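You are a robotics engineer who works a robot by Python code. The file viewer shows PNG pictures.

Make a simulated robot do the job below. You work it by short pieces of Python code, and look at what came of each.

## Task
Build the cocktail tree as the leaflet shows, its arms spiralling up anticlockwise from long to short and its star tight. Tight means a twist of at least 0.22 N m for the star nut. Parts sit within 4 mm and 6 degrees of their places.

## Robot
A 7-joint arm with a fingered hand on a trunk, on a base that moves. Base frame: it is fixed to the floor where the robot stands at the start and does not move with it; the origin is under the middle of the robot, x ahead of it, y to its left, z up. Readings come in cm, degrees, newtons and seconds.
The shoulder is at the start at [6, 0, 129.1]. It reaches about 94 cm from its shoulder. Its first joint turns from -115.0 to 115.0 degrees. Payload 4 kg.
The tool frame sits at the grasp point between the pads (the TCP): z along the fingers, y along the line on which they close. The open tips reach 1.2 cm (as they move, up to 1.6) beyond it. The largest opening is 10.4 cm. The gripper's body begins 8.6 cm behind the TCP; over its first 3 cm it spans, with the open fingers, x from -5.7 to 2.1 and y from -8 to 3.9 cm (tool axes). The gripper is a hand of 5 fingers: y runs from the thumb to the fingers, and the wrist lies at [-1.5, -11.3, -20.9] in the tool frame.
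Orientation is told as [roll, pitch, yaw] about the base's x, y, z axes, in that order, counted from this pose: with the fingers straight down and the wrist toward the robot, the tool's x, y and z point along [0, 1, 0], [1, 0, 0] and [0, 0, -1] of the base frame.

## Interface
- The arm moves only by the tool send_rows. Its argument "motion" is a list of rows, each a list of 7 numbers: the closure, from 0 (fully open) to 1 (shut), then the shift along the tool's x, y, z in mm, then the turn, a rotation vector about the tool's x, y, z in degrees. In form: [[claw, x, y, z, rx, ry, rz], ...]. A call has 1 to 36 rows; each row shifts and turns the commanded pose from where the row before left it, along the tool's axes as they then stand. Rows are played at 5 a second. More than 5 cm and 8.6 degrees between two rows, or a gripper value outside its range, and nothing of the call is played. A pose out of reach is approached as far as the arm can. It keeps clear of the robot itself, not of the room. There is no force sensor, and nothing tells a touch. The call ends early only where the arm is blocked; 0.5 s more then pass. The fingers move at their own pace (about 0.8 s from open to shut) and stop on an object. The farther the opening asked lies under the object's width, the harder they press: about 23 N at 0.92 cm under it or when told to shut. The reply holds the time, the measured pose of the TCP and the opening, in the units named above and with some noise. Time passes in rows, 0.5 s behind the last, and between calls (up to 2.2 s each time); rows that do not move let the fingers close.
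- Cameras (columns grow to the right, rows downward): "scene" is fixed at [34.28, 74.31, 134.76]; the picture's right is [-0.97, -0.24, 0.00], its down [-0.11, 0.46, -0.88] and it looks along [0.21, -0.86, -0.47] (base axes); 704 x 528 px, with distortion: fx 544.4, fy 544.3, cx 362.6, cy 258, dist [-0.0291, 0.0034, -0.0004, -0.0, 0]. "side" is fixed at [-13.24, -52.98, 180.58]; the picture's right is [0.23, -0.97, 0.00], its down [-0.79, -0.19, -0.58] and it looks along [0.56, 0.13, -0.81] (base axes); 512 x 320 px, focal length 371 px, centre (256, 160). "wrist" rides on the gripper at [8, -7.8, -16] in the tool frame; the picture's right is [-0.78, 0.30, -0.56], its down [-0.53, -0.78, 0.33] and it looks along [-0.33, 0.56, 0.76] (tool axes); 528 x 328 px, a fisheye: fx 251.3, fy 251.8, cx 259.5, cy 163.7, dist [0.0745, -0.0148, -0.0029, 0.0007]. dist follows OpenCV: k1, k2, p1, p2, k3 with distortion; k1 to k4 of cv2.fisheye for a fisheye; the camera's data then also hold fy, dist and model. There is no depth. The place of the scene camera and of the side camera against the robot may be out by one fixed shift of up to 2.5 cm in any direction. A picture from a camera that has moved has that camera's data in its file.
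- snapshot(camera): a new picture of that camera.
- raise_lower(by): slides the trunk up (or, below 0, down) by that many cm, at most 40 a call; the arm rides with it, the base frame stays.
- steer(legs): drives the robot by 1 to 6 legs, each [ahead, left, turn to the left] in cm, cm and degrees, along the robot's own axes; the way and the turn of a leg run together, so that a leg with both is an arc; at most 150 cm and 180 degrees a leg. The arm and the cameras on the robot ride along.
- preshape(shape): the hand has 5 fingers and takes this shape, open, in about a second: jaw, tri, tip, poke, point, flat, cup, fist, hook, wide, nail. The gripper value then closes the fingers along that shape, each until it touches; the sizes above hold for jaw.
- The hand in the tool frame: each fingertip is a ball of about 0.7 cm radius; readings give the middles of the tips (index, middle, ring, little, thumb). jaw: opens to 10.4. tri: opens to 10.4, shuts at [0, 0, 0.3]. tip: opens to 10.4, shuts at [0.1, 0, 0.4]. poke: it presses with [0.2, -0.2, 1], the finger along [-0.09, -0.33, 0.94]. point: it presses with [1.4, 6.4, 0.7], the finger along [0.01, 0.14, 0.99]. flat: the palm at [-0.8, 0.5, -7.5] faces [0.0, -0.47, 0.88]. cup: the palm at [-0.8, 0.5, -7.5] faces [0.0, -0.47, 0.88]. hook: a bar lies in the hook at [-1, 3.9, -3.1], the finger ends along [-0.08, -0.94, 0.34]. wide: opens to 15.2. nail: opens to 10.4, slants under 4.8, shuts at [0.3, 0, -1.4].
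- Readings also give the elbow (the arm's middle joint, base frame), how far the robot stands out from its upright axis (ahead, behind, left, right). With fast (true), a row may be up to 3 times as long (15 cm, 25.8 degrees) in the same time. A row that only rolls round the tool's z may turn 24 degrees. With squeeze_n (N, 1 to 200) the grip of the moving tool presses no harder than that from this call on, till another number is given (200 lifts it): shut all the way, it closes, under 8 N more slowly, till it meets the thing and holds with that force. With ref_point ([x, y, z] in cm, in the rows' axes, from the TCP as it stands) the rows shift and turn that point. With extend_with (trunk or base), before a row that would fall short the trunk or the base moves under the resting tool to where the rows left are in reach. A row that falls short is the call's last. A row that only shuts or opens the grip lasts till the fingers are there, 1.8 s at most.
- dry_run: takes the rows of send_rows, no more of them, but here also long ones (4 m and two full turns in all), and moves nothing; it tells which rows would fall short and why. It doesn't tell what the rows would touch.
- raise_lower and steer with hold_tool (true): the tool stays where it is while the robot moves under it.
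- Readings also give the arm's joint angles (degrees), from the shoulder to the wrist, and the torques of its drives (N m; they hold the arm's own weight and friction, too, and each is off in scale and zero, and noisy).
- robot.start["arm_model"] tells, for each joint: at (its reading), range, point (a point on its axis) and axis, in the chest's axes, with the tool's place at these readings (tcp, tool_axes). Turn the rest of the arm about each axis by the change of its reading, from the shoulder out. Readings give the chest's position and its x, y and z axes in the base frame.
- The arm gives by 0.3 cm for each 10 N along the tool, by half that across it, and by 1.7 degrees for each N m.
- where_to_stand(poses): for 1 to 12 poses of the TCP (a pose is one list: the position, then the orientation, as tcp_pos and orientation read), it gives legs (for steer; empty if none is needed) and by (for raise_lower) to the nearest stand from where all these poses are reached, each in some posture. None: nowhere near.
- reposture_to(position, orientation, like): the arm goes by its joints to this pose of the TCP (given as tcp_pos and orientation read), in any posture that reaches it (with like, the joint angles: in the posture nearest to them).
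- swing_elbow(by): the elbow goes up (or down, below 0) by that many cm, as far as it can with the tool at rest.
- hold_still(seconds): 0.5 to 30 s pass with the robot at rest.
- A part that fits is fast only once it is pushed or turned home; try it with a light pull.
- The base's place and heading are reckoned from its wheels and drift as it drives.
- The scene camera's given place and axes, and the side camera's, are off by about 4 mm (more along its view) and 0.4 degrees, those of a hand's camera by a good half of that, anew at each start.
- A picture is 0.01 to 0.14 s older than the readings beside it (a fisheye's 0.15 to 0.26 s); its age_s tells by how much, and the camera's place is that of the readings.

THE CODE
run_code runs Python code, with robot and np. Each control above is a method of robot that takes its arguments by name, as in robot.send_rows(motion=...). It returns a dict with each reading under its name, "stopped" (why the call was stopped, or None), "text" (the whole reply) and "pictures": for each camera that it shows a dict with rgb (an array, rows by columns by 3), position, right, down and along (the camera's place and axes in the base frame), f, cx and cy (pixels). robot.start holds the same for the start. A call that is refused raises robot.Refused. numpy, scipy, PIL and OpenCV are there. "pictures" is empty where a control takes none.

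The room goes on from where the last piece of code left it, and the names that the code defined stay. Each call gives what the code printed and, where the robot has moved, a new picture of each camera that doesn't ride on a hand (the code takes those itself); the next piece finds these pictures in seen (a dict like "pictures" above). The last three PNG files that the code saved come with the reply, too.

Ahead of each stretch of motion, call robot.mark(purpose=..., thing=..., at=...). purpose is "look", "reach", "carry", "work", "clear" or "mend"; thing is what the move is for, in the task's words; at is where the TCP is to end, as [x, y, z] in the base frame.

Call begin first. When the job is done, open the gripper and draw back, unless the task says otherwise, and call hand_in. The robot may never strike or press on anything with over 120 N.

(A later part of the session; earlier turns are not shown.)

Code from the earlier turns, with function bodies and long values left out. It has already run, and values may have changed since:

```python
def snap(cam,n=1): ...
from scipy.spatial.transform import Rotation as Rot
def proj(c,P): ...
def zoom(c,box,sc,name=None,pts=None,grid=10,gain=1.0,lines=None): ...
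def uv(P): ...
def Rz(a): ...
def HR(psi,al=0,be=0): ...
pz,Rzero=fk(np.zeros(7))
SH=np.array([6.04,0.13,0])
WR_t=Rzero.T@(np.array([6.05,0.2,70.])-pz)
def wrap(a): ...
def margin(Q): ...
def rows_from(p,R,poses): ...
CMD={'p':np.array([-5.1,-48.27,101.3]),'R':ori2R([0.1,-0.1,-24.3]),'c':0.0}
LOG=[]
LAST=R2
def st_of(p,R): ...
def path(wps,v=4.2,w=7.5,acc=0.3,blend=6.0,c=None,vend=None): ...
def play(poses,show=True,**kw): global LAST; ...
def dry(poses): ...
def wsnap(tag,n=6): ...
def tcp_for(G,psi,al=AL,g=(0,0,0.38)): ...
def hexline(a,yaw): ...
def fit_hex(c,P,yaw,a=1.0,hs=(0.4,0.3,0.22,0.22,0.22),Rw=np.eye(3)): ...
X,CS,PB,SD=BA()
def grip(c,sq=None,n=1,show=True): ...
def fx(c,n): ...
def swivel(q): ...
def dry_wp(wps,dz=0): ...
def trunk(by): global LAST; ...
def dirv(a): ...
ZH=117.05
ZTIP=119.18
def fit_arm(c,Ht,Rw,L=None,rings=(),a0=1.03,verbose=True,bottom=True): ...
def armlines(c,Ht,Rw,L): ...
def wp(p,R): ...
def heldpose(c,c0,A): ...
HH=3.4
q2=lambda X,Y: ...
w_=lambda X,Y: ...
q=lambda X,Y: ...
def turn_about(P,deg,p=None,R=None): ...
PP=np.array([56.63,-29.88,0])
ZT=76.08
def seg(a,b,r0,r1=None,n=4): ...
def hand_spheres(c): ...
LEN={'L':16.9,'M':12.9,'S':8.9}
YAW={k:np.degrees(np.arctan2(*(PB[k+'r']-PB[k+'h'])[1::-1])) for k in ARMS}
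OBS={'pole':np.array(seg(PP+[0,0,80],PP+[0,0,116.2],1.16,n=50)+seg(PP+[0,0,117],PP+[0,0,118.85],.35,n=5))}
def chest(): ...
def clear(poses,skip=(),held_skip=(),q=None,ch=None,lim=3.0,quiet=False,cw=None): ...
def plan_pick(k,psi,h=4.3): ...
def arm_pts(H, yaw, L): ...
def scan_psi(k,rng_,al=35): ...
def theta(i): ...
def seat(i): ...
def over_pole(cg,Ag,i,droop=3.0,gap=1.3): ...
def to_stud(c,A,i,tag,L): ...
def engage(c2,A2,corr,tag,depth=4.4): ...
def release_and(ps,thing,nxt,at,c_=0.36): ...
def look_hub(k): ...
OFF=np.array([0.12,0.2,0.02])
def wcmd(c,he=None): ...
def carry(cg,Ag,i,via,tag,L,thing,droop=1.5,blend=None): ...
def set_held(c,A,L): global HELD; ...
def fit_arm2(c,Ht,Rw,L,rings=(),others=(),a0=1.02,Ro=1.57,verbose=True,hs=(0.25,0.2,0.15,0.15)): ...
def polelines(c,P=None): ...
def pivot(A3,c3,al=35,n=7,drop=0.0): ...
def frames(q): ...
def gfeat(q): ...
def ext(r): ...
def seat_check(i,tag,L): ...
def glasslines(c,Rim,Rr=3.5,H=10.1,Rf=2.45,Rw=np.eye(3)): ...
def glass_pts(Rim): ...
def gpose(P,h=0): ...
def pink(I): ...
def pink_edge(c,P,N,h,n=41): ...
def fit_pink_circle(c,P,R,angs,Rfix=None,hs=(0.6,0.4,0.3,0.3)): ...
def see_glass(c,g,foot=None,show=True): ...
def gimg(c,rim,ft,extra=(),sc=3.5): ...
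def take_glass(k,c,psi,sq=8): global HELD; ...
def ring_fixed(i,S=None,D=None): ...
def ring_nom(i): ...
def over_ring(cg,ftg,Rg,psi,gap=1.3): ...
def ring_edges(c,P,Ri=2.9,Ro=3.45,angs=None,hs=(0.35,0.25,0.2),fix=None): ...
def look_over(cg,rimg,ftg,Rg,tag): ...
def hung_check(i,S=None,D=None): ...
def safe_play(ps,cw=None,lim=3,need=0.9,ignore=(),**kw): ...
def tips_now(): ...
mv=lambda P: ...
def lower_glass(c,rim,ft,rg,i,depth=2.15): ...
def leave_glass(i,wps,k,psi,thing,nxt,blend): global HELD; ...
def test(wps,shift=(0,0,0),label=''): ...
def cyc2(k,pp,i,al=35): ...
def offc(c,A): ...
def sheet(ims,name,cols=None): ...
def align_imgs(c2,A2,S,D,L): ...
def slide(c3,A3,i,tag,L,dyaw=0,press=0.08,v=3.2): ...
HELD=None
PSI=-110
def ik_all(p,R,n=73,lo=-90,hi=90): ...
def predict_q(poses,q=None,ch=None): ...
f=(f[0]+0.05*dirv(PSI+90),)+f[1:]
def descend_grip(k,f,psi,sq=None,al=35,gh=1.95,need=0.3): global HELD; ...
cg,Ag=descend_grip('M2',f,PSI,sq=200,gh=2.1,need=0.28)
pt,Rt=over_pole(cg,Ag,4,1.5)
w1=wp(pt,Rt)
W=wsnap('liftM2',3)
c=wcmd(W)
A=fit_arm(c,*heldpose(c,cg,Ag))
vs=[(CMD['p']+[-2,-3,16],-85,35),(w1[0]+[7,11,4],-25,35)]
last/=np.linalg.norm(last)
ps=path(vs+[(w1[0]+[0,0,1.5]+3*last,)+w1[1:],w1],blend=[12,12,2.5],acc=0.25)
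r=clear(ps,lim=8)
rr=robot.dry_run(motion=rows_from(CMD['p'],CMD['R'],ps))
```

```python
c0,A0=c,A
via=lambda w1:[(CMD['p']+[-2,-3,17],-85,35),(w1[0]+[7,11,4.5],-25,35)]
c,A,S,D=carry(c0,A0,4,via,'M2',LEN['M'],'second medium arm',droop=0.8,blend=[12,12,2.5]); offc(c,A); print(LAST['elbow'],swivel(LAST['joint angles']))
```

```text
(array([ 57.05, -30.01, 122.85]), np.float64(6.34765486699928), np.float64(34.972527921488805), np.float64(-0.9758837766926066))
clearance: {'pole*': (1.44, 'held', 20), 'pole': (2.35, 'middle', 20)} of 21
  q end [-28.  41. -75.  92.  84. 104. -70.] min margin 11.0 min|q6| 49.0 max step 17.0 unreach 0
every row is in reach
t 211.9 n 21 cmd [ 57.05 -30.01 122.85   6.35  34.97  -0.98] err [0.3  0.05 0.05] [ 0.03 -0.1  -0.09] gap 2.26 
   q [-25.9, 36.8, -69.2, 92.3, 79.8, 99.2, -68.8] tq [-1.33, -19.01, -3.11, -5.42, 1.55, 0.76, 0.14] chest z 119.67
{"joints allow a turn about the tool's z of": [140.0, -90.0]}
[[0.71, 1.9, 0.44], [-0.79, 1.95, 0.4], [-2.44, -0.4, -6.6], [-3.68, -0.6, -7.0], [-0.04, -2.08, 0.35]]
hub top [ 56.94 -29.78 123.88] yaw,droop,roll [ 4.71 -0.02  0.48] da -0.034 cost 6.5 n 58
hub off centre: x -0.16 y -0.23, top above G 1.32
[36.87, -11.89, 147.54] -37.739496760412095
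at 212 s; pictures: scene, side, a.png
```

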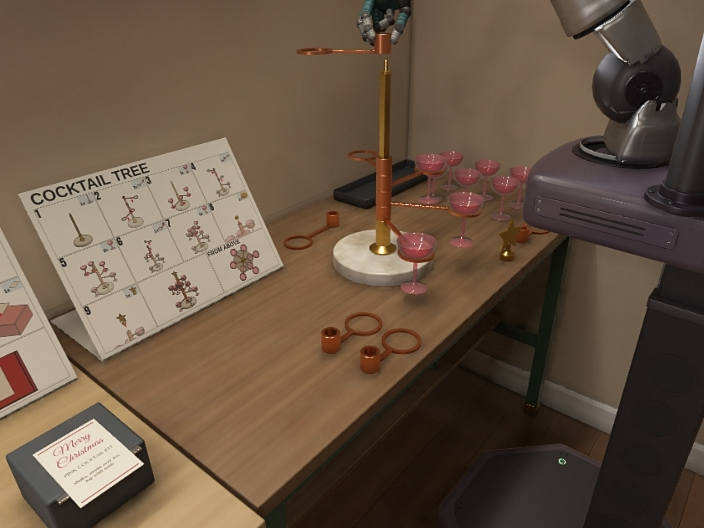

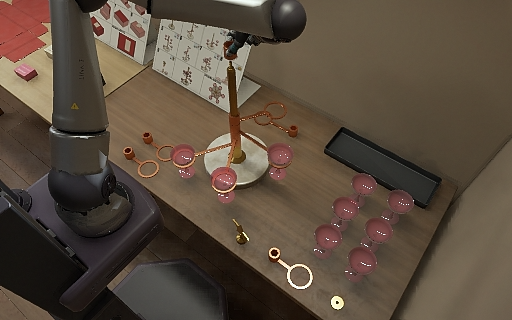

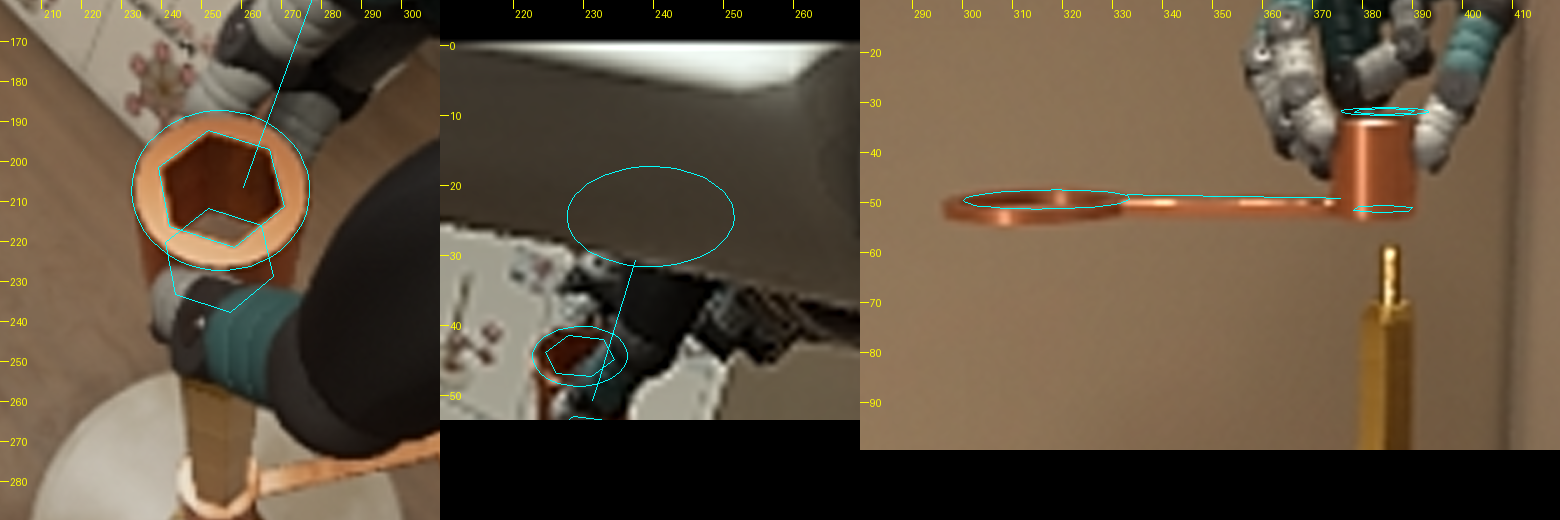

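```python
c2,A2,corr=to_stud(c,A,4,'M2',LEN['M'])
S=fx(snap('scene',4),'s'); D=fx(snap('side',4),'d'); sheet(align_imgs(c2,A2,S,D,LEN['M']),'b.png')
```

```text
t 213.5 n 5 cmd [ 56.73 -30.13 119.82   5.72  34.5   -0.94] err [0.2  0.03 0.1 ] [ 0.48  0.22 -0.08] gap 2.17 
   q [-25.0, 38.3, -67.4, 95.5, 80.4, 97.0, -72.5] tq [-2.82, -20.23, -3.81, -4.57, 1.36, 0.69, 0.07] chest z 119.67
{"joints allow a turn about the tool's z of": [140.0, -90.0]}
hub top [ 56.62 -29.83 120.85] yaw,droop,roll [ 4.25  0.31 -1.63] da -0.028 cost 4.5 n 43
stud [ 56.41 -29.79 119.18] corr [-0.19  0.14  0.  ]
at 214 s; pictures: scene, side, a.png, b.png
```

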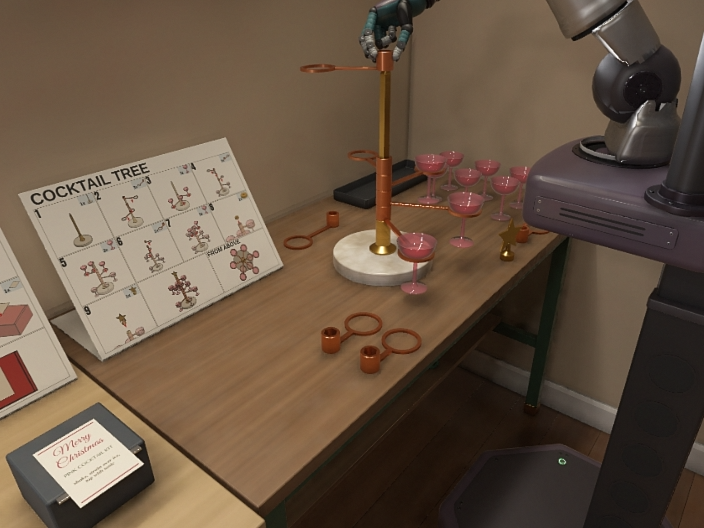

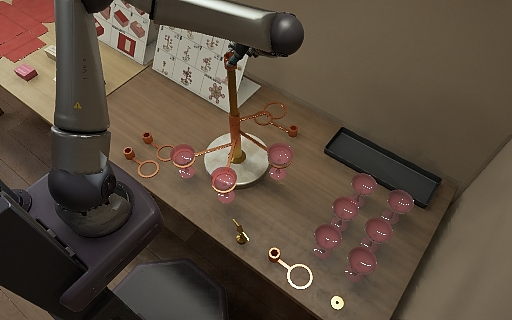

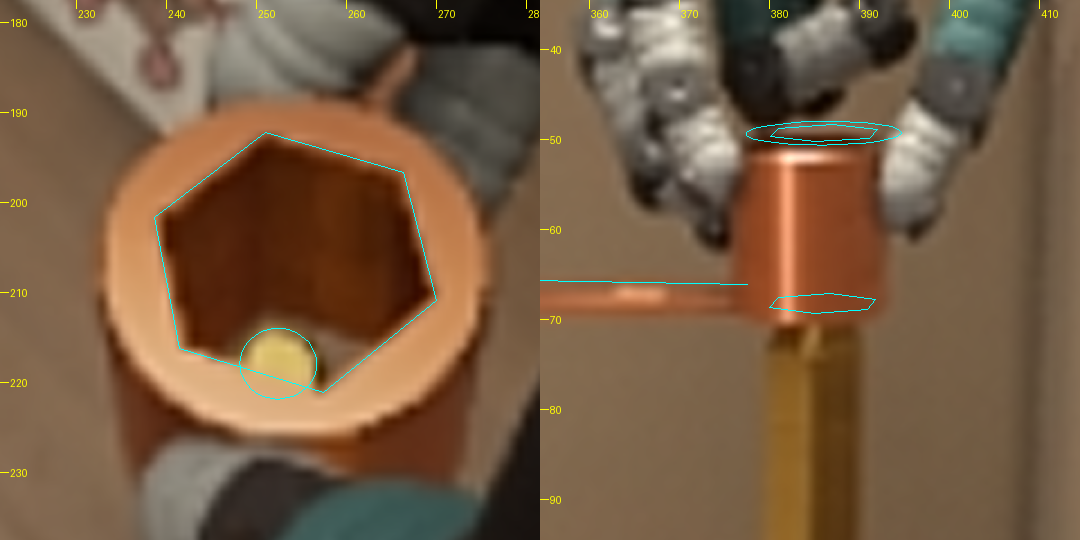

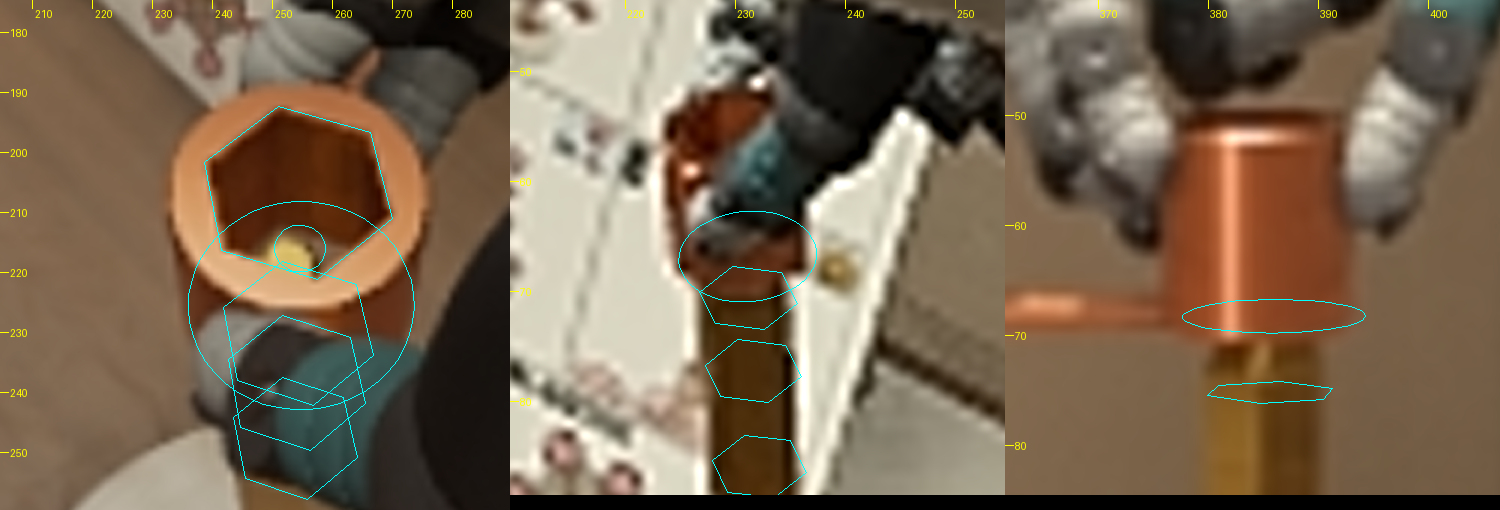

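```python
A2=(A2[0],Rz(4.2))
c3,A3,f3,fp,ok,im=engage(c2,A2,np.array([-0.16,0.08,0]),'M2'); print(ok,ext(LAST)[0]); im.save('b.png')
if ok:
    ims=slide(c3,A3,4,'M2',LEN['M']); sheet(ims,'a.png')
```

```text
t 215.6 n 8 cmd [ 56.57 -30.05 115.42   5.72  34.5   -0.94] err [ 0.14 -0.    0.16] [ 0.49  0.12 -0.08] gap 2.15 
   q [-23.3, 42.1, -64.7, 98.9, 83.1, 95.1, -78.2] tq [-2.84, -18.92, -2.53, -4.35, 1.26, 1.14, 0.11] chest z 119.67
{"joints allow a turn about the tool's z of": [150.0, -100.0]}
hub (array([ 56.46, -29.76, 116.45]), np.float64(5.104567553230122), np.float64(1.019519406790697), np.float64(0.010380682798409903)) slip [ 0.   -0.01  0.  ] 
pole top (array([ 56.46, -29.77, 117.05]), np.float64(126.61245217701085), np.float64(0.6917198316402902), np.float64(0.00684148714990126))
True [-1.83 -1.01  1.32 -0.35 -0.06 -0.33]
clearance: {'M1*': (-0.09, 'held', 8), 'pole': (0.26, 'middle', 0), 'M1': (1.06, 'middle', 8)} of 9
  q end [-16.  54. -52. 102.  91.  88. -93.] min margin 20.0 min|q6| 88.0 max step 3.0 unreach 0
every row is in reach
t 218.8 n 9 cmd [ 56.57 -30.05 102.44   5.72  34.5   -0.94] err [ 0.35 -0.04  0.45] [ 0.49  0.12 -0.18] gap 2.17 
   q [-17.9, 55.9, -55.3, 102.3, 93.2, 90.7, -91.9] tq [-5.22, -19.19, -1.0, -1.97, 0.41, 1.26, 0.14] chest z 119.7
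{"joints allow a turn about the tool's z of": [190.0, -130.0]}
ring (array([ 69.5 , -29.01, 100.37]), np.float64(3.1738874981689364), np.float64(0.0305720889199059), np.int64(29)) r 12.90 yaw err -0.21
ring (array([ 69.5 , -28.96, 100.37]), 3.1, 9, 0) r 12.90 yaw err 0.00
pole shift (array([-0.  , -0.15], dtype=float32), 0.965) (array([0.02, 0.18], dtype=float32), 0.995) force [-2.54 -5.23  6.89 -0.33 -0.14 -0.27] [[0.78, 1.76, 0.41], [-0.86, 1.78, 0.17], [-2.44, -0.4, -6.6], [-3.68, -0.6, -7.0], [0.0, -2.03, 0.28]]
at 219 s; pictures: scene, side, b.png, a.png
```

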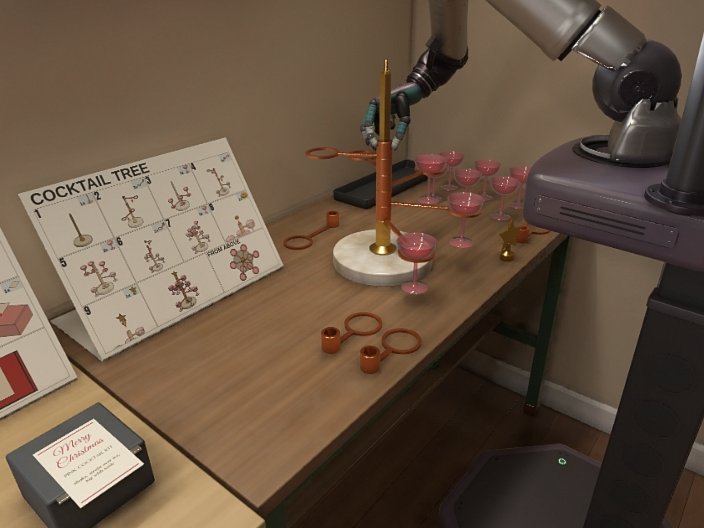

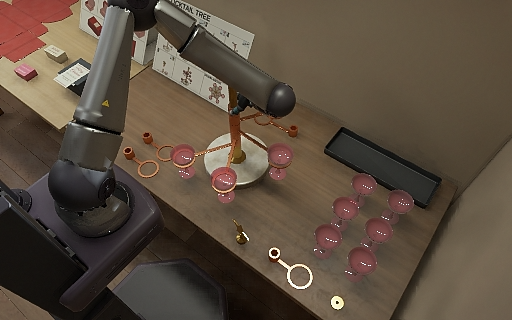

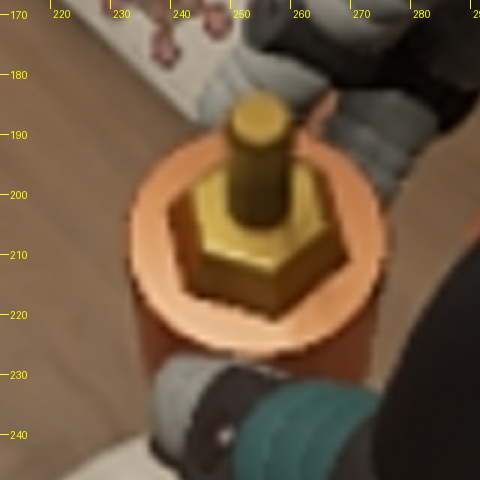

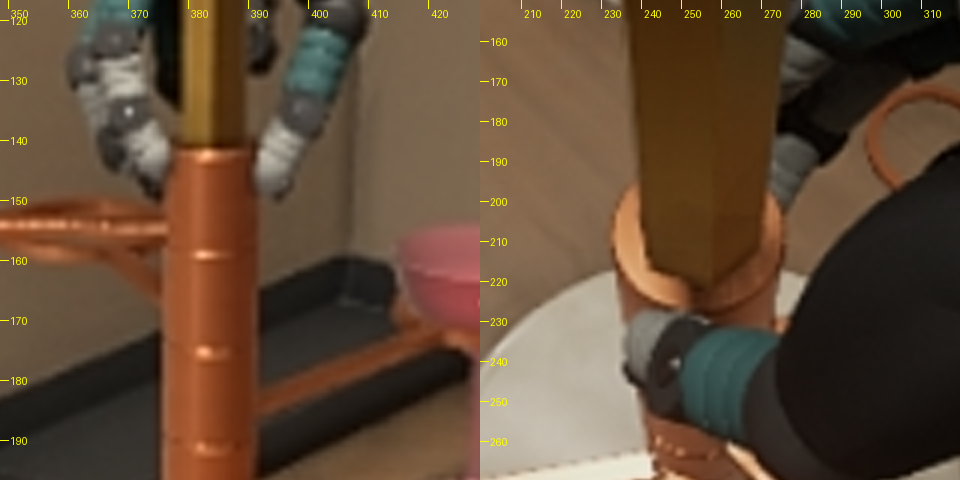

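```python
HELD=None; OBS['M2']=arm_pts(PP+[0,0,seat(4)],theta(4),LEN['M'])
print(SH, chest(), YAW)
Rb=Rz(-24.3)
def eval_pose(P,psi,al,cz,c=.36,sws=(-40,-20,0,20,40),skip=()):
    R=HR(psi,al); ch=chest().copy(); ch[2]=cz; sh=ch+Rb@SH; w=P+R@WR_t; d=np.linalg.norm(w-sh)
    S,N=hand_spheres(c); S=np.column_stack([S[:,:3]@R.T+P,S[:,3]])
    def mind(S,N):
        b=(99,)
        for k,Ob in OBS.items():
            if k in skip: continue
            dd_=(np.linalg.norm(S[:,None,:3]-Ob[None,:,:3],axis=2)-Ob[None,:,3]).min(1)-S[:,3]; j=dd_.argmin()
            if dd_[j]<b[0]: b=(round(float(dd_[j]),1),k,str(N[j]))
        return b
    out=[round(d,1),mind(S,N)]
    if d<69.9:
        for s in sws:
            Q,E=ik_all(Rb.T@(P-ch),Rb.T@R,1,s,s); E=E[0]@Rb.T+ch; A=np.array(seg(w,E,4,5.2,14)+seg(E,sh,5.2,5.2,10)); out.append((s,mind(A,['A']*len(A))[:2],int(Q[0,5])))
    return out
for al in (30,35,42):
  for psi in (-25,-15,-8,0,8):
    for cz in (119.7,108):
        P=tcp_for(np.r_[PB['M3h'][:2],ZT+2.05],psi,al); print(al,psi,cz,eval_pose(P,psi,al,cz,skip=('M3',),sws=(-30,0,30)))
```

```text
[6.04 0.13 0.  ] [ 10.42 -10.   119.6 ] {'L1': np.float64(-113.77557481608468), 'L2': np.float64(-113.7468286439965), 'L3': np.float64(-113.52420251800685), 'M1': np.float64(-119.88386991656175), 'M2': np.float64(-111.2306559705545), 'M3': np.float64(67.26923575605313), 'S1': np.float64(-114.04492796203361), 'S2': np.float64(-113.87924514678724), 'S3': np.float64(-114.53400022101387)}
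30 -25 119.7 [np.float64(62.5), (-2.3, 'M1', 'cam'), (-30, (1.3, 'G3'), 48), (0, (1.4, 'G3'), 35), (30, (1.1, 'G3'), 23)]
30 -25 108 [np.float64(59.0), (-2.3, 'M1', 'cam'), (-30, (0.9, 'G3'), 52), (0, (1.0, 'G3'), 36), (30, (0.6, 'G3'), 23)]
30 -15 119.7 [np.float64(65.0), (-1.3, 'M1', 'cam'), (-30, (2.4, 'G3'), 55), (0, (2.7, 'G3'), 44), (30, (2.3, 'G3'), 36)]
30 -15 108 [np.float64(61.7), (-1.3, 'M1', 'cam'), (-30, (1.9, 'G3'), 59), (0, (2.1, 'G3'), 45), (30, (1.8, 'G3'), 35)]
30 -8 119.7 [np.float64(66.8), (-0.3, 'M1', 'cam'), (-30, (2.9, 'G3'), 60), (0, (3.2, 'G3'), 51), (30, (2.8, 'G3'), 45)]
30 -8 108 [np.float64(63.6), (-0.3, 'M1', 'cam'), (-30, (2.3, 'G3'), 64), (0, (2.7, 'G3'), 52), (30, (2.3, 'G3'), 44)]
30 0 119.7 [np.float64(69.0), (0.9, 'M1', 'cam'), (-30, (2.5, 'G3'), 66), (0, (2.8, 'G3'), 61), (30, (2.5, 'G3'), 58)]
30 0 108 [np.float64(65.9), (0.9, 'M1', 'cam'), (-30, (2.5, 'G3'), 70), (0, (2.9, 'G3'), 61), (30, (2.5, 'G3'), 55)]
30 8 119.7 [np.float64(71.1), (2.1, 'M1', 'cam')]
30 8 108 [np.float64(68.1), (2.1, 'M1', 'cam'), (-30, (1.8, 'G3'), 77), (0, (2.2, 'G3'), 71), (30, (1.8, 'G3'), 67)]
35 -25 119.7 [np.float64(63.4), (-1.3, 'M1', 'cam'), (-30, (0.7, 'G3'), 52), (0, (0.9, 'G3'), 40), (30, (0.7, 'G3'), 29)]
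35 -25 108 [np.float64(59.7), (-1.3, 'M1', 'cam'), (-30, (0.3, 'G3'), 56), (0, (0.5, 'G3'), 41), (30, (0.3, 'G3'), 28)]
35 -15 119.7 [np.float64(66.1), (0.2, 'M1', 'cam'), (-30, (1.7, 'G3'), 59), (0, (2.0, 'G3'), 49), (30, (1.9, 'G3'), 42)]
35 -15 108 [np.float64(62.6), (0.2, 'M1', 'cam'), (-30, (1.2, 'G3'), 63), (0, (1.7, 'G3'), 50), (30, (1.5, 'G3'), 40)]
35 -8 119.7 [np.float64(68.1), (1.3, 'M1', 'cam'), (-30, (1.8, 'G3'), 64), (0, (2.2, 'G3'), 57), (30, (2.0, 'G3'), 52)]
35 -8 108 [np.float64(64.7), (1.3, 'M1', 'cam'), (-30, (1.6, 'G3'), 68), (0, (2.0, 'G3'), 57), (30, (1.9, 'G3'), 50)]
35 0 119.7 [np.float64(70.4), (2.5, 'M1', 'cam')]
35 0 108 [np.float64(67.1), (2.5, 'M1', 'cam'), (-30, (1.4, 'G3'), 74), (0, (1.8, 'G3'), 67), (30, (1.6, 'G3'), 61)]
35 8 119.7 [np.float64(72.6), (3.7, 'M1', 'cam')]
35 8 108 [np.float64(69.5), (3.7, 'M1', 'cam'), (-30, (-0.2, 'G3'), 81), (0, (0.0, 'G3'), 78), (30, (-0.2, 'G3'), 76)]
42 -25 119.7 [np.float64(64.7), (0.7, 'M1', 'cam'), (-30, (-0.4, 'G3'), 58), (0, (0.1, 'G3'), 46), (30, (0.1, 'G3'), 36)]
42 -25 108 [np.float64(60.8), (0.7, 'M1', 'cam'), (-30, (-0.9, 'G3'), 62), (0, (-0.3, 'G3'), 47), (30, (-0.2, 'G3'), 34)]
42 -15 119.7 [np.float64(67.7), (2.4, 'M1', 'cam'), (-30, (0.3, 'G3'), 64), (0, (0.8, 'G3'), 56), (30, (0.8, 'G3'), 51)]
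42 -15 108 [np.float64(64.0), (2.4, 'M1', 'cam'), (-30, (0.0, 'G3'), 68), (0, (0.7, 'G3'), 57), (30, (0.9, 'G3'), 47)]
42 -8 119.7 [np.float64(69.9), (3.6, 'M1', 'cam'), (-30, (-0.8, 'G3'), 69), (0, (-0.6, 'G3'), 67), (30, (-0.6, 'G3'), 66)]
42 -8 108 [np.float64(66.3), (3.6, 'M1', 'cam'), (-30, (0.0, 'G3'), 74), (0, (0.8, 'G3'), 64), (30, (0.8, 'G3'), 57)]
42 0 119.7 [np.float64(72.3), (4.8, 'M1', 'cam')]
42 0 108 [np.float64(68.8), (4.8, 'M1', 'cam'), (-30, (-1.0, 'G3'), 80), (0, (-0.5, 'G3'), 75), (30, (-0.5, 'G3'), 71)]
42 8 119.7 [np.float64(74.7), (6.0, 'M1', 'cam')]
42 8 108 [np.float64(71.4), (6.0, 'M1', 'cam')]
at 219 s; pictures: none, as the robot has not moved
```

```python
for al in (22,25,28):
  for psi in (-4,0,4,8,12):
    for cz in (119.7,112):
        P=tcp_for(np.r_[PB['M3h'][:2],ZT+2.05],psi,al); print(al,psi,cz,eval_pose(P,psi,al,cz,skip=('M3',),sws=(-30,0,30)))
# pole clearance for different tilts, per hand part
for al in (20,22,25,28,30,35):
    P=tcp_for(PP+[0,0,seat(5)+2.05],0,al); R=HR(0,al); S,N=hand_spheres(.72); X=S[:,:3]@R.T+P; m=X[:,2]>seat(5)+HH+0.5
    d=np.hypot(*(X-PP)[:,:2].T)-S[:,3]-np.where(X[:,2]<ZH+1.5,1.1,np.where(X[:,2]<ZTIP+2,.4,-9)); print(al,{str(n):round(float(d[m&(N==n)].min()),2) for n in set(N) if (m&(N==n)).any() and d[m&(N==n)].min()<3})
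```

```text
22 -4 119.7 [np.float64(65.9), (-2.2, 'M1', 'cam'), (-30, (4.1, 'pole'), 55), (0, (4.3, 'G3'), 46), (30, (3.9, 'G3'), 39)]
22 -4 112 [np.float64(63.7), (-2.2, 'M1', 'cam'), (-30, (3.1, 'pole'), 59), (0, (4.1, 'G3'), 47), (30, (3.6, 'G3'), 39)]
22 0 119.7 [np.float64(66.8), (-1.6, 'M1', 'cam'), (-30, (4.4, 'G3'), 58), (0, (4.5, 'G3'), 50), (30, (4.1, 'G3'), 45)]
22 0 112 [np.float64(64.6), (-1.6, 'M1', 'cam'), (-30, (3.6, 'pole'), 61), (0, (4.4, 'G3'), 51), (30, (3.8, 'G3'), 44)]
22 4 119.7 [np.float64(67.8), (-1.1, 'M1', 'cam'), (-30, (4.3, 'G3'), 61), (0, (4.5, 'G3'), 55), (30, (4.1, 'G3'), 50)]
22 4 112 [np.float64(65.6), (-1.1, 'M1', 'cam'), (-30, (4.0, 'pole'), 64), (0, (4.4, 'G3'), 55), (30, (3.9, 'G3'), 49)]
22 8 119.7 [np.float64(68.7), (-0.6, 'M1', 'cam'), (-30, (4.1, 'G3'), 65), (0, (4.3, 'G3'), 60), (30, (3.9, 'G3'), 57)]
22 8 112 [np.float64(66.6), (-0.6, 'M1', 'cam'), (-30, (4.2, 'G3'), 68), (0, (4.4, 'G3'), 59), (30, (3.9, 'G3'), 54)]
22 12 119.7 [np.float64(69.7), (0.0, 'M1', 'cam'), (-30, (3.2, 'G3'), 69), (0, (3.3, 'G3'), 66), (30, (3.1, 'G3'), 65)]
22 12 112 [np.float64(67.6), (0.0, 'M1', 'cam'), (-30, (3.9, 'G3'), 71), (0, (4.1, 'G3'), 64), (30, (3.6, 'G3'), 60)]
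25 -4 119.7 [np.float64(66.6), (-1.2, 'M1', 'cam'), (-30, (3.8, 'G3'), 58), (0, (4.0, 'G3'), 49), (30, (3.7, 'G3'), 44)]
25 -4 112 [np.float64(64.4), (-1.2, 'M1', 'cam'), (-30, (3.6, 'G3'), 61), (0, (3.8, 'G3'), 50), (30, (3.4, 'G3'), 43)]
25 0 119.7 [np.float64(67.6), (-0.7, 'M1', 'cam'), (-30, (3.8, 'G3'), 61), (0, (4.0, 'G3'), 54), (30, (3.6, 'G3'), 49)]
25 0 112 [np.float64(65.4), (-0.7, 'M1', 'cam'), (-30, (3.7, 'G3'), 64), (0, (3.9, 'G3'), 54), (30, (3.4, 'G3'), 48)]
25 4 119.7 [np.float64(68.6), (-0.2, 'M1', 'cam'), (-30, (3.7, 'G3'), 64), (0, (3.9, 'G3'), 59), (30, (3.6, 'G3'), 56)]
25 4 112 [np.float64(66.5), (-0.2, 'M1', 'cam'), (-30, (3.7, 'G3'), 67), (0, (4.0, 'G3'), 59), (30, (3.5, 'G3'), 53)]
25 8 119.7 [np.float64(69.6), (0.4, 'M1', 'cam'), (-30, (2.8, 'G3'), 68), (0, (2.9, 'G3'), 66), (30, (2.7, 'G3'), 64)]
25 8 112 [np.float64(67.5), (0.4, 'M1', 'cam'), (-30, (3.5, 'G3'), 70), (0, (3.7, 'G3'), 63), (30, (3.3, 'G3'), 59)]
25 12 119.7 [np.float64(70.7), (1.0, 'M1', 'cam')]
25 12 112 [np.float64(68.5), (1.0, 'M1', 'cam'), (-30, (3.1, 'G3'), 74), (0, (3.3, 'G3'), 69), (30, (2.9, 'G3'), 65)]
28 -4 119.7 [np.float64(67.4), (-0.3, 'M1', 'cam'), (-30, (3.2, 'G3'), 61), (0, (3.5, 'G3'), 53), (30, (3.2, 'G3'), 48)]
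28 -4 112 [np.float64(65.1), (-0.3, 'M1', 'cam'), (-30, (3.1, 'G3'), 64), (0, (3.4, 'G3'), 53), (30, (3.0, 'G3'), 47)]
28 0 119.7 [np.float64(68.4), (0.3, 'M1', 'cam'), (-30, (3.2, 'G3'), 64), (0, (3.4, 'G3'), 58), (30, (3.1, 'G3'), 54)]
28 0 112 [np.float64(66.2), (0.3, 'M1', 'cam'), (-30, (3.2, 'G3'), 67), (0, (3.5, 'G3'), 58), (30, (3.1, 'G3'), 52)]
28 4 119.7 [np.float64(69.5), (0.8, 'M1', 'cam'), (-30, (2.5, 'G3'), 68), (0, (2.7, 'G3'), 64), (30, (2.4, 'G3'), 62)]
28 4 112 [np.float64(67.3), (0.8, 'M1', 'cam'), (-30, (3.0, 'G3'), 70), (0, (3.3, 'G3'), 62), (30, (2.9, 'G3'), 58)]
28 8 119.7 [np.float64(70.5), (1.4, 'M1', 'cam')]
28 8 112 [np.float64(68.4), (1.4, 'M1', 'cam'), (-30, (2.7, 'G3'), 73), (0, (3.0, 'G3'), 68), (30, (2.6, 'G3'), 64)]
28 12 119.7 [np.float64(71.6), (2.0, 'M1', 'cam')]
28 12 112 [np.float64(69.4), (2.0, 'M1', 'cam'), (-30, (1.6, 'G3'), 77), (0, (1.8, 'G3'), 74), (30, (1.6, 'G3'), 72)]
20 {'palm': 0.08, 'thumb': 0.88, 'middle': 1.64, 'index': 1.11, 'ring': 1.79}
22 {'palm': 0.4, 'thumb': 0.89, 'middle': 1.68, 'index': 1.23, 'ring': 1.88}
25 {'palm': 0.87, 'thumb': 0.92, 'middle': 1.74, 'index': 1.25, 'ring': 2.0}
28 {'palm': 1.34, 'thumb': 0.95, 'middle': 1.79, 'index': 1.26, 'ring': 2.11}
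30 {'palm': 1.65, 'thumb': 0.97, 'middle': 1.83, 'index': 1.28, 'ring': 2.25}
35 {'palm': 2.35, 'thumb': 1.48, 'middle': 2.49, 'index': 1.33}
at 219 s; pictures: none, as the robot has not moved
```

```python
print([ (round(l['r']['time']),int(swivel(l['r']['joint angles']))) for l in LOG])
PSI=-6; Tp=plan_pick('M3',PSI,4.0); p=CMD['p']; s=st_of(p,CMD['R'])
wps=[(p+6*dirv(s[3]-90)+[0,0,1.2],s[3],35),(np.r_[Tp[0]+1.0,Tp[1]-2.5,104.5],PSI+2,35),(Tp+[0.8,-1.2,9],PSI,35),(Tp,PSI,35)]
ps=path(wps,blend=[4,10,5],c=.36); r=clear(ps,lim=4); print(dry(ps+[(Tp-[0,0,4],HR(PSI,35),.36)]))
for j in range(0,len(ps),2):
    P,R,_=ps[j]; st=st_of(P,R); print(j,st.round(),eval_pose(P,st[3],st[4],119.7,sws=(-75,-60,-45,-30,0))[2:])
```

```text
[(9, 0), (15, 25), (17, 27), (20, 26), (21, 26), (22, 25), (25, 25), (31, 0), (33, 0), (35, 0), (38, 0), (39, 0), (40, 0), (42, 0), (47, 19), (50, 22), (52, 22), (56, 21), (61, 3), (63, 2), (65, 2), (68, 7), (70, 7), (75, 15), (77, 16), (80, 16), (86, -1), (88, 0), (89, 0), (92, 0), (93, -1), (96, 0), (98, 0), (103, -28), (104, -31), (106, -31), (111, -4), (113, -4), (115, -3), (118, -3), (123, -20), (124, -19), (126, -19), (127, -19), (132, -9), (134, -11), (136, -12), (137, -12), (141, -20), (142, -19), (144, -19), (148, -14), (150, -15), (152, -15), (161, -15), (168, 39), (171, 39), (172, 39), (175, 39), (177, 37), (184, 0), (185, 0), (187, 0), (188, 1), (191, 6), (192, 6), (201, -113), (202, -105), (205, -106), (207, -105), (212, -37), (214, -37), (216, -38), (219, -42)]
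clearance: {'M2': (0.88, 'middle', 0), 'pole': (2.03, 'index', 0), 'M1': (2.59, 'middle', 0), 'M3': (2.62, 'middle', 13), 'G3': (3.83, 'ARM', 13)} of 14
  q end [ 11.  97. -42.  32. 102.  71. -63.] min margin 22.0 min|q6| 71.0 max step 12.0 unreach 0
every row is in reach
0 [ 57. -31. 103.   6.  35.  -1.] [(-75, (4.1, 'pole'), 114), (-60, (6.3, 'pole'), 103), (-45, (8.7, 'pole'), 92), (-30, (10.9, 'pole'), 80), (0, (13.2, 'pole'), 58)]
2 [ 58. -36. 104.   5.  35.  -0.] [(-75, (3.7, 'pole'), 114), (-60, (6.7, 'pole'), 104), (-45, (9.9, 'pole'), 94), (-30, (12.8, 'pole'), 83), (0, (16.6, 'pole'), 63)]
4 [ 64. -41. 104.   2.  35.   0.] [(-75, (2.6, 'pole'), 107), (-60, (5.9, 'pole'), 99), (-45, (9.2, 'pole'), 91), (-30, (12.3, 'pole'), 82), (0, (17.0, 'pole'), 66)]
6 [ 71. -46. 103.  -2.  35.  -0.] [(-75, (2.8, 'pole'), 97), (-60, (5.3, 'pole'), 92), (-45, (8.1, 'pole'), 86), (-30, (10.9, 'pole'), 79), (0, (15.7, 'pole'), 68)]
8 [ 74. -48.  97.  -5.  35.   0.] [(-75, (2.7, 'pole'), 87), (-60, (4.2, 'pole'), 83), (-45, (6.1, 'pole'), 79), (-30, (8.3, 'pole'), 74), (0, (12.8, 'pole'), 65)]
10 [ 74. -47.  88.  -6.  35.  -0.] [(-75, (2.7, 'pole'), 82), (-60, (3.4, 'pole'), 78), (-45, (4.7, 'pole'), 74), (-30, (6.7, 'pole'), 69), (0, (10.7, 'G3'), 61)]
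12 [ 73. -46.  83.  -6.  35.  -0.] [(-75, (3.5, 'pole'), 79), (-60, (4.1, 'pole'), 75), (-45, (5.2, 'pole'), 71), (-30, (5.9, 'G3'), 67), (0, (6.3, 'G3'), 59)]
at 219 s; pictures: scene, side
```

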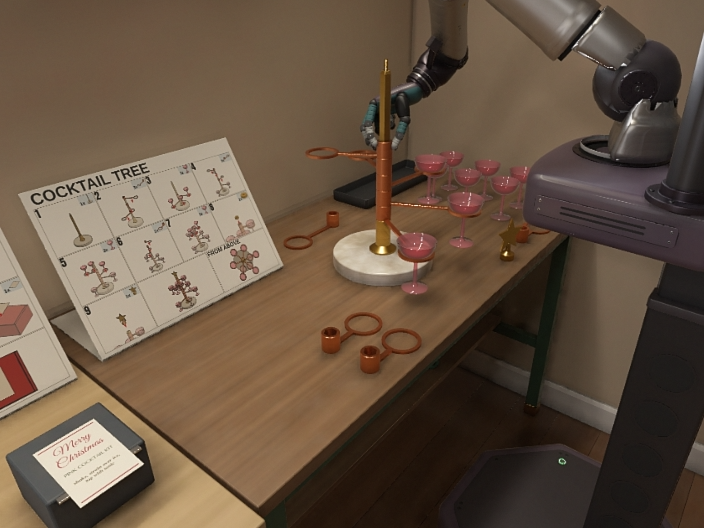

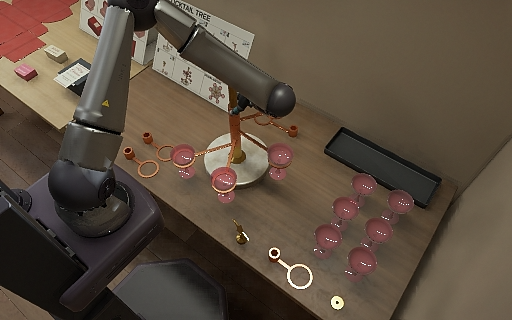

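```python
release_and(ps,'second medium arm','third medium arm',Tp-[0,0,4]); print(LAST['elbow'],swivel(LAST['joint angles']))
f=look_hub('M3')
S=fx(snap('scene',4),'s'); D=fx(snap('side',4),'d'); u=proj(S,PP+[6,-12,97])[0]; u2=proj(D,PP+[6,-12,97])[0]
sheet([zoom(S,(u[0]-90,u[1]-70,u[0]+90,u[1]+80),4,gain=1.3),zoom(D,(u2[0]-60,u2[1]-50,u2[0]+60,u2[1]+50),6,gain=1.3)],'b.png')
```

```text
{"joints allow a turn about the tool's z of": [190.0, -130.0]}
t 224.5 n 14 cmd [ 73.24 -46.32  82.32  -6.    35.    -0.  ] err [ 0.31  0.22 -0.18] [ 0.11  0.09 -0.  ] gap 6.61 
   q [9.5, 97.4, -45.1, 31.6, 105.9, 72.0, -63.0] tq [-2.4, -33.01, -1.23, -3.13, 1.15, 0.29, 0.0] chest z 119.74
{"joints allow a turn about the tool's z of": [100.0, -10.0]}
[44.74, -31.86, 115.22] -47.77266647958378
(array([ 73.15, -45.97,  79.51]), np.float64(68.62924973276871), np.float64(1.0170997701565847), np.float64(0.011355466444528395)) [ 73.38 -45.9   79.51] 67.26923575605313
at 224 s; pictures: scene, side, a.png, b.png
```

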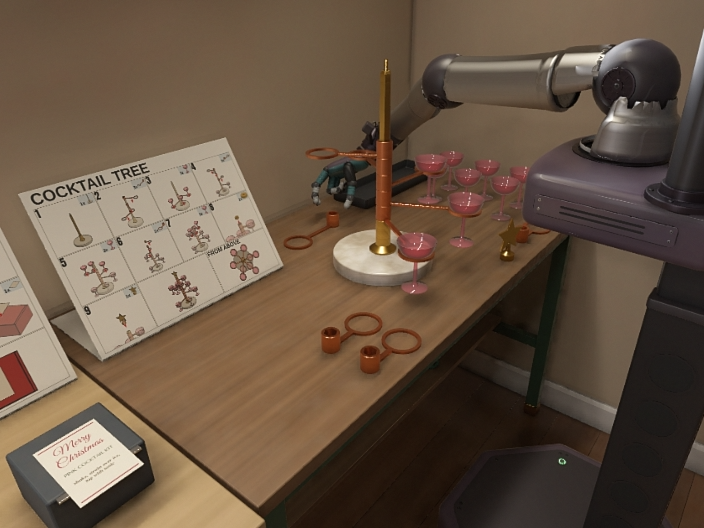

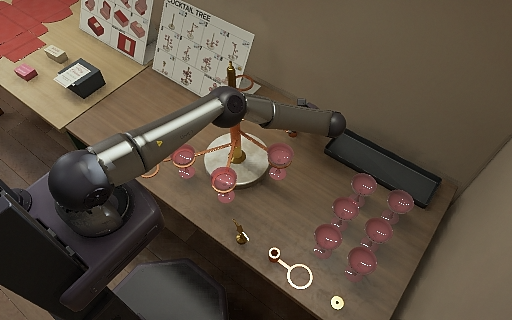

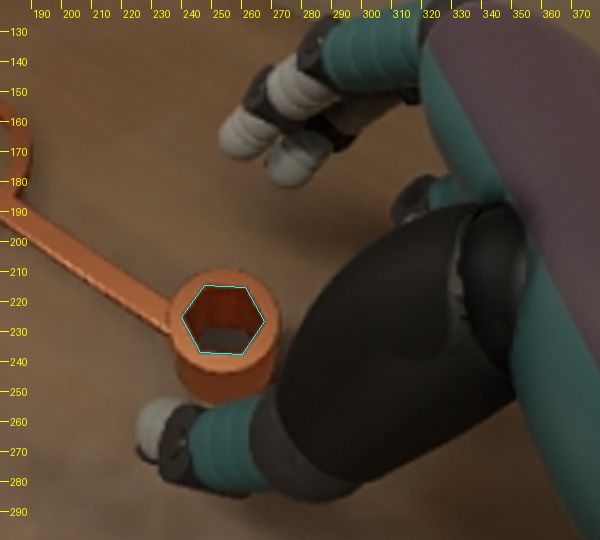

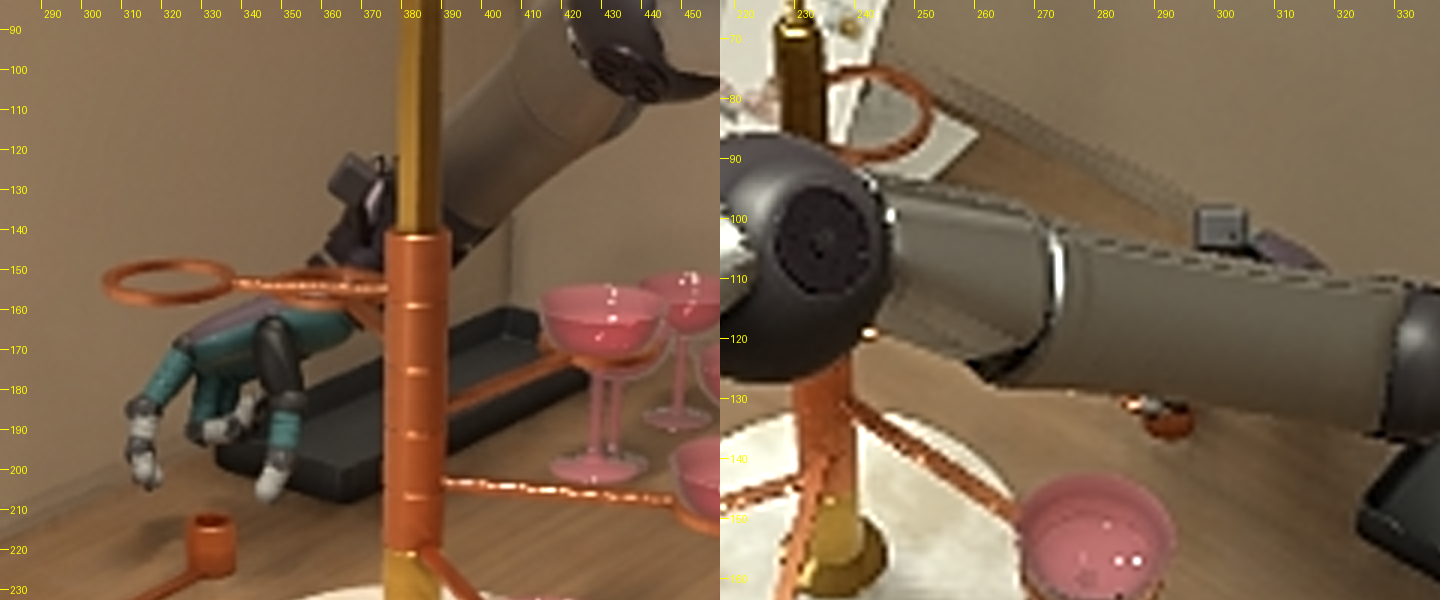

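```python
f=(f[0]+0.05*dirv(PSI+90),)+tuple(f[1:])
cg,Ag=descend_grip('M3',f,PSI,sq=200,gh=2.15,need=0.3); offc(cg,Ag); print(ext(LAST)[0],LAST['elbow'])
```

```text
clearance: {'G3': (0.53, 'ARM', 4), 'table': (0.9, 'middle', 4), 'M3': (1.36, 'index', 3), 'M1': (1.82, 'cam', 4)} of 5
  q end [ 13. 103. -45.  24. 106.  70. -62.] min margin 22.0 min|q6| 70.0 max step 3.0 unreach 0
t 226.0 n 5 cmd [ 73.01 -46.34  78.52  -6.    35.    -0.  ] err [0.26 0.38 0.04] [0.11 0.09 0.1 ] gap 6.61 
   q [12.2, 102.7, -44.1, 24.6, 105.2, 69.5, -62.2] tq [-1.64, -32.16, -0.51, -4.01, 1.04, 0.23, 0.01] chest z 119.74
{"joints allow a turn about the tool's z of": [100.0, -10.0]}
t 228.6 n 1 cmd [ 73.01 -46.34  78.52  -6.    35.    -0.  ] err [0.25 0.37 0.04] [0.11 0.09 0.1 ] gap 2.36 
   q [12.2, 102.6, -44.1, 24.8, 105.2, 69.5, -62.3] tq [-2.38, -32.01, -0.3, -3.57, 1.03, 0.45, 0.02] chest z 119.74
{"joints allow a turn about the tool's z of": [100.0, -10.0]}
(array([ 73.13, -46.19,  79.51]), np.float64(68.73020836079621), np.float64(1.0128431071335984), np.float64(0.008306599745096413)) (array([ 73.  , -46.12,  79.51]), np.float64(67.6511577097951), np.float64(1.0179479459366902), np.float64(0.007226901402527059)) [[0.98, 1.68, 0.44], [-0.86, 2.1, 0.29], [-2.49, -0.64, -6.22], [-3.6, -0.69, -6.79], [0.03, -2.1, 0.3]]
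hub top [ 73.   -46.12  79.51] yaw,droop,roll [67.49 -0.07 -0.92] da -0.013 cost 5.5 n 60
hub off centre: x -0.21 y -0.13, top above G 1.28
[-0.02 -1.04  0.92  0.03  0.09 -0.02] [43.37, -32.72, 112.23]
at 229 s; pictures: scene, side, a.png
```

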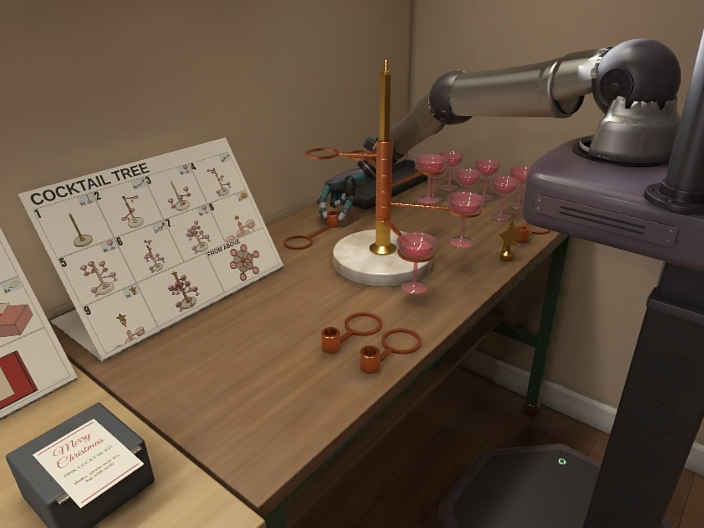

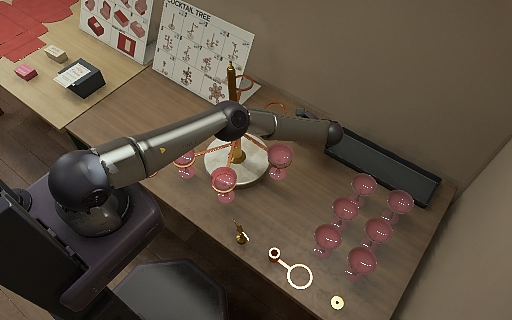

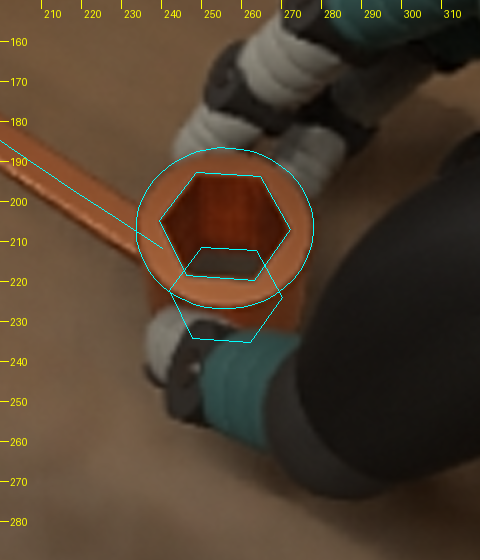

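```python
via=lambda w1:[(CMD['p']+[0.6,-0.8,14],-6,35),(CMD['p']+[0.8,-0.8,30],-6,35),(w1[0]+[9,-9,2.5],w1[1],35)]
c,A,S,D=carry(cg,Ag,5,via,'M3',LEN['M'],'third medium arm',droop=1.5,blend=[6,14,12,2.5]); offc(c,A); print(LAST['elbow'],swivel(LAST['joint angles']))
```

```text
(array([ 56.62, -30.12, 122.88]), np.float64(-9.075619864619457), np.float64(36.43697369224016), np.float64(-0.5299569047904095))
clearance: {'table*': (0.49, 'held', 0), 'G3': (1.17, 'ARM', 0), 'pole*': (1.47, 'held', 18), 'table': (1.6, 'middle', 0), 'M1': (1.95, 'cam', 0), 'pole': (2.09, 'ARM', 4), 'L3': (3.04, 'ARM', 0), 'M2*': (3.87, 'held', 7)} of 19
  q end [-30.  27. -68. 102.  77.  84. -60.] min margin 23.0 min|q6| 70.0 max step 8.0 unreach 0
every row is in reach
t 233.6 n 19 cmd [ 56.62 -30.12 122.88  -9.08  36.44  -0.53] err [0.09 0.17 0.11] [0.18 0.1  0.09] gap 2.25 
   q [-32.2, 29.8, -72.3, 101.5, 79.2, 86.4, -60.7] tq [-1.98, -15.11, -2.65, -5.67, 1.7, 0.7, 0.15] chest z 119.83
{"joints allow a turn about the tool's z of": [130.0, -120.0]}
[[0.98, 1.68, 0.44], [-0.89, 2.02, 0.3], [-2.47, -0.41, -6.65], [-3.77, -0.54, -7.04], [0.13, -2.07, 0.28]]
hub top [ 56.61 -29.72 123.87] yaw,droop,roll [60.28  5.67 -1.76] da -0.017 cost 13.9 n 54
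hub off centre: x -0.05 y -0.16, top above G 1.28
[33.26, -9.97, 150.0] -31.718603032467882
at 234 s; pictures: scene, side, a.png
```

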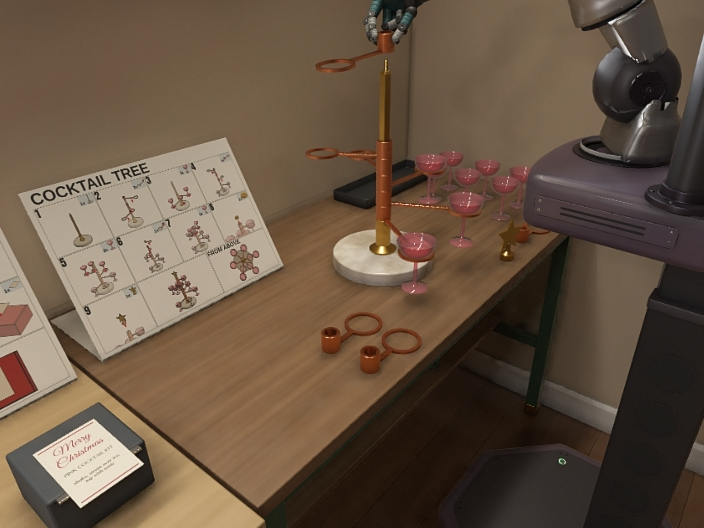

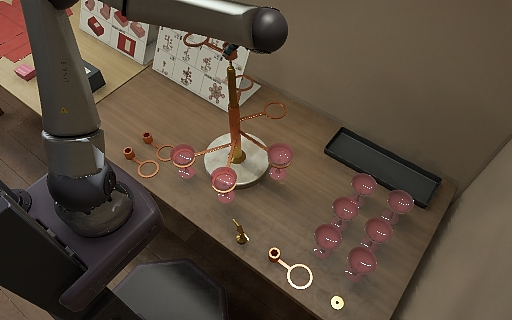

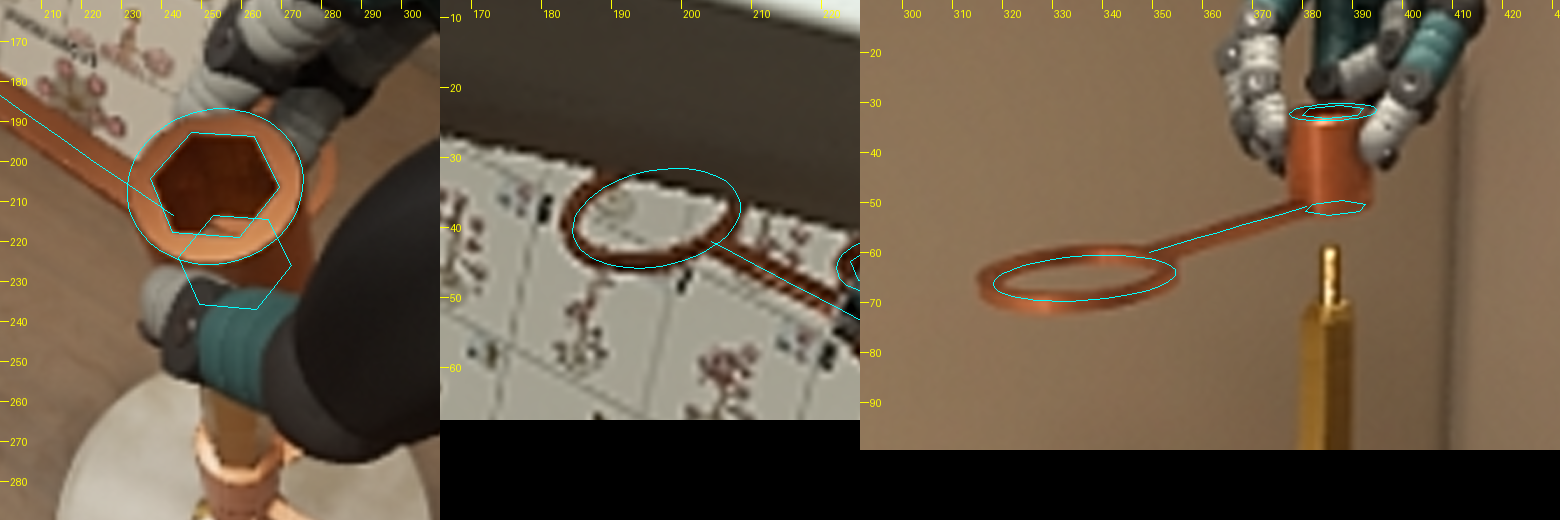

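```python
c2,A2,corr=to_stud(c,A,5,'M3',LEN['M'])
S=fx(snap('scene',4),'s'); D=fx(snap('side',4),'d'); L=LEN['M']
A2h=heldpose(c2,c,A); print('held pred',A2h[0],Rot.from_matrix(A2h[1]).as_euler('ZYX',degrees=True))
u=proj(S,A2[0]+A2[1]@[L/2,0,0])[0]; u2=proj(D,A2[0]+A2[1]@[L,0,-3.2])[0]
sheet(align_imgs(c2,A2,S,D,LEN['M']),'b.png')
sheet([zoom(D,(u2[0]-25,u2[1]-25,u2[0]+35,u2[1]+25),9,lines=armlines(D,*A2h,L)),zoom(S,(u[0]-60,35,u[0]+60,100),7,gain=1.3,lines=armlines(S,*A2h,L))],'c.png')
```

```text
t 235.3 n 6 cmd [ 56.68 -30.17 119.82  -5.05  42.36  -0.99] err [ 0.18  0.06 -0.06] [0.25 0.11 0.12] gap 2.21 
   q [-22.9, 35.8, -64.8, 100.8, 83.9, 93.4, -65.9] tq [-0.93, -17.64, -2.97, -5.47, 1.42, 0.91, 0.14] chest z 119.76
{"joints allow a turn about the tool's z of": [140.0, -110.0]}
hub top [ 56.64 -29.91 120.83] yaw,droop,roll [64.86  1.21  0.05] da -0.010 cost 4.1 n 44
stud [ 56.47 -29.79 119.18] corr [-0.14  0.18  0.  ]
held pred [ 56.64 -29.88 120.83] [64.1  0.   0. ]
at 235 s; pictures: scene, side, a.png, b.png, c.png
```

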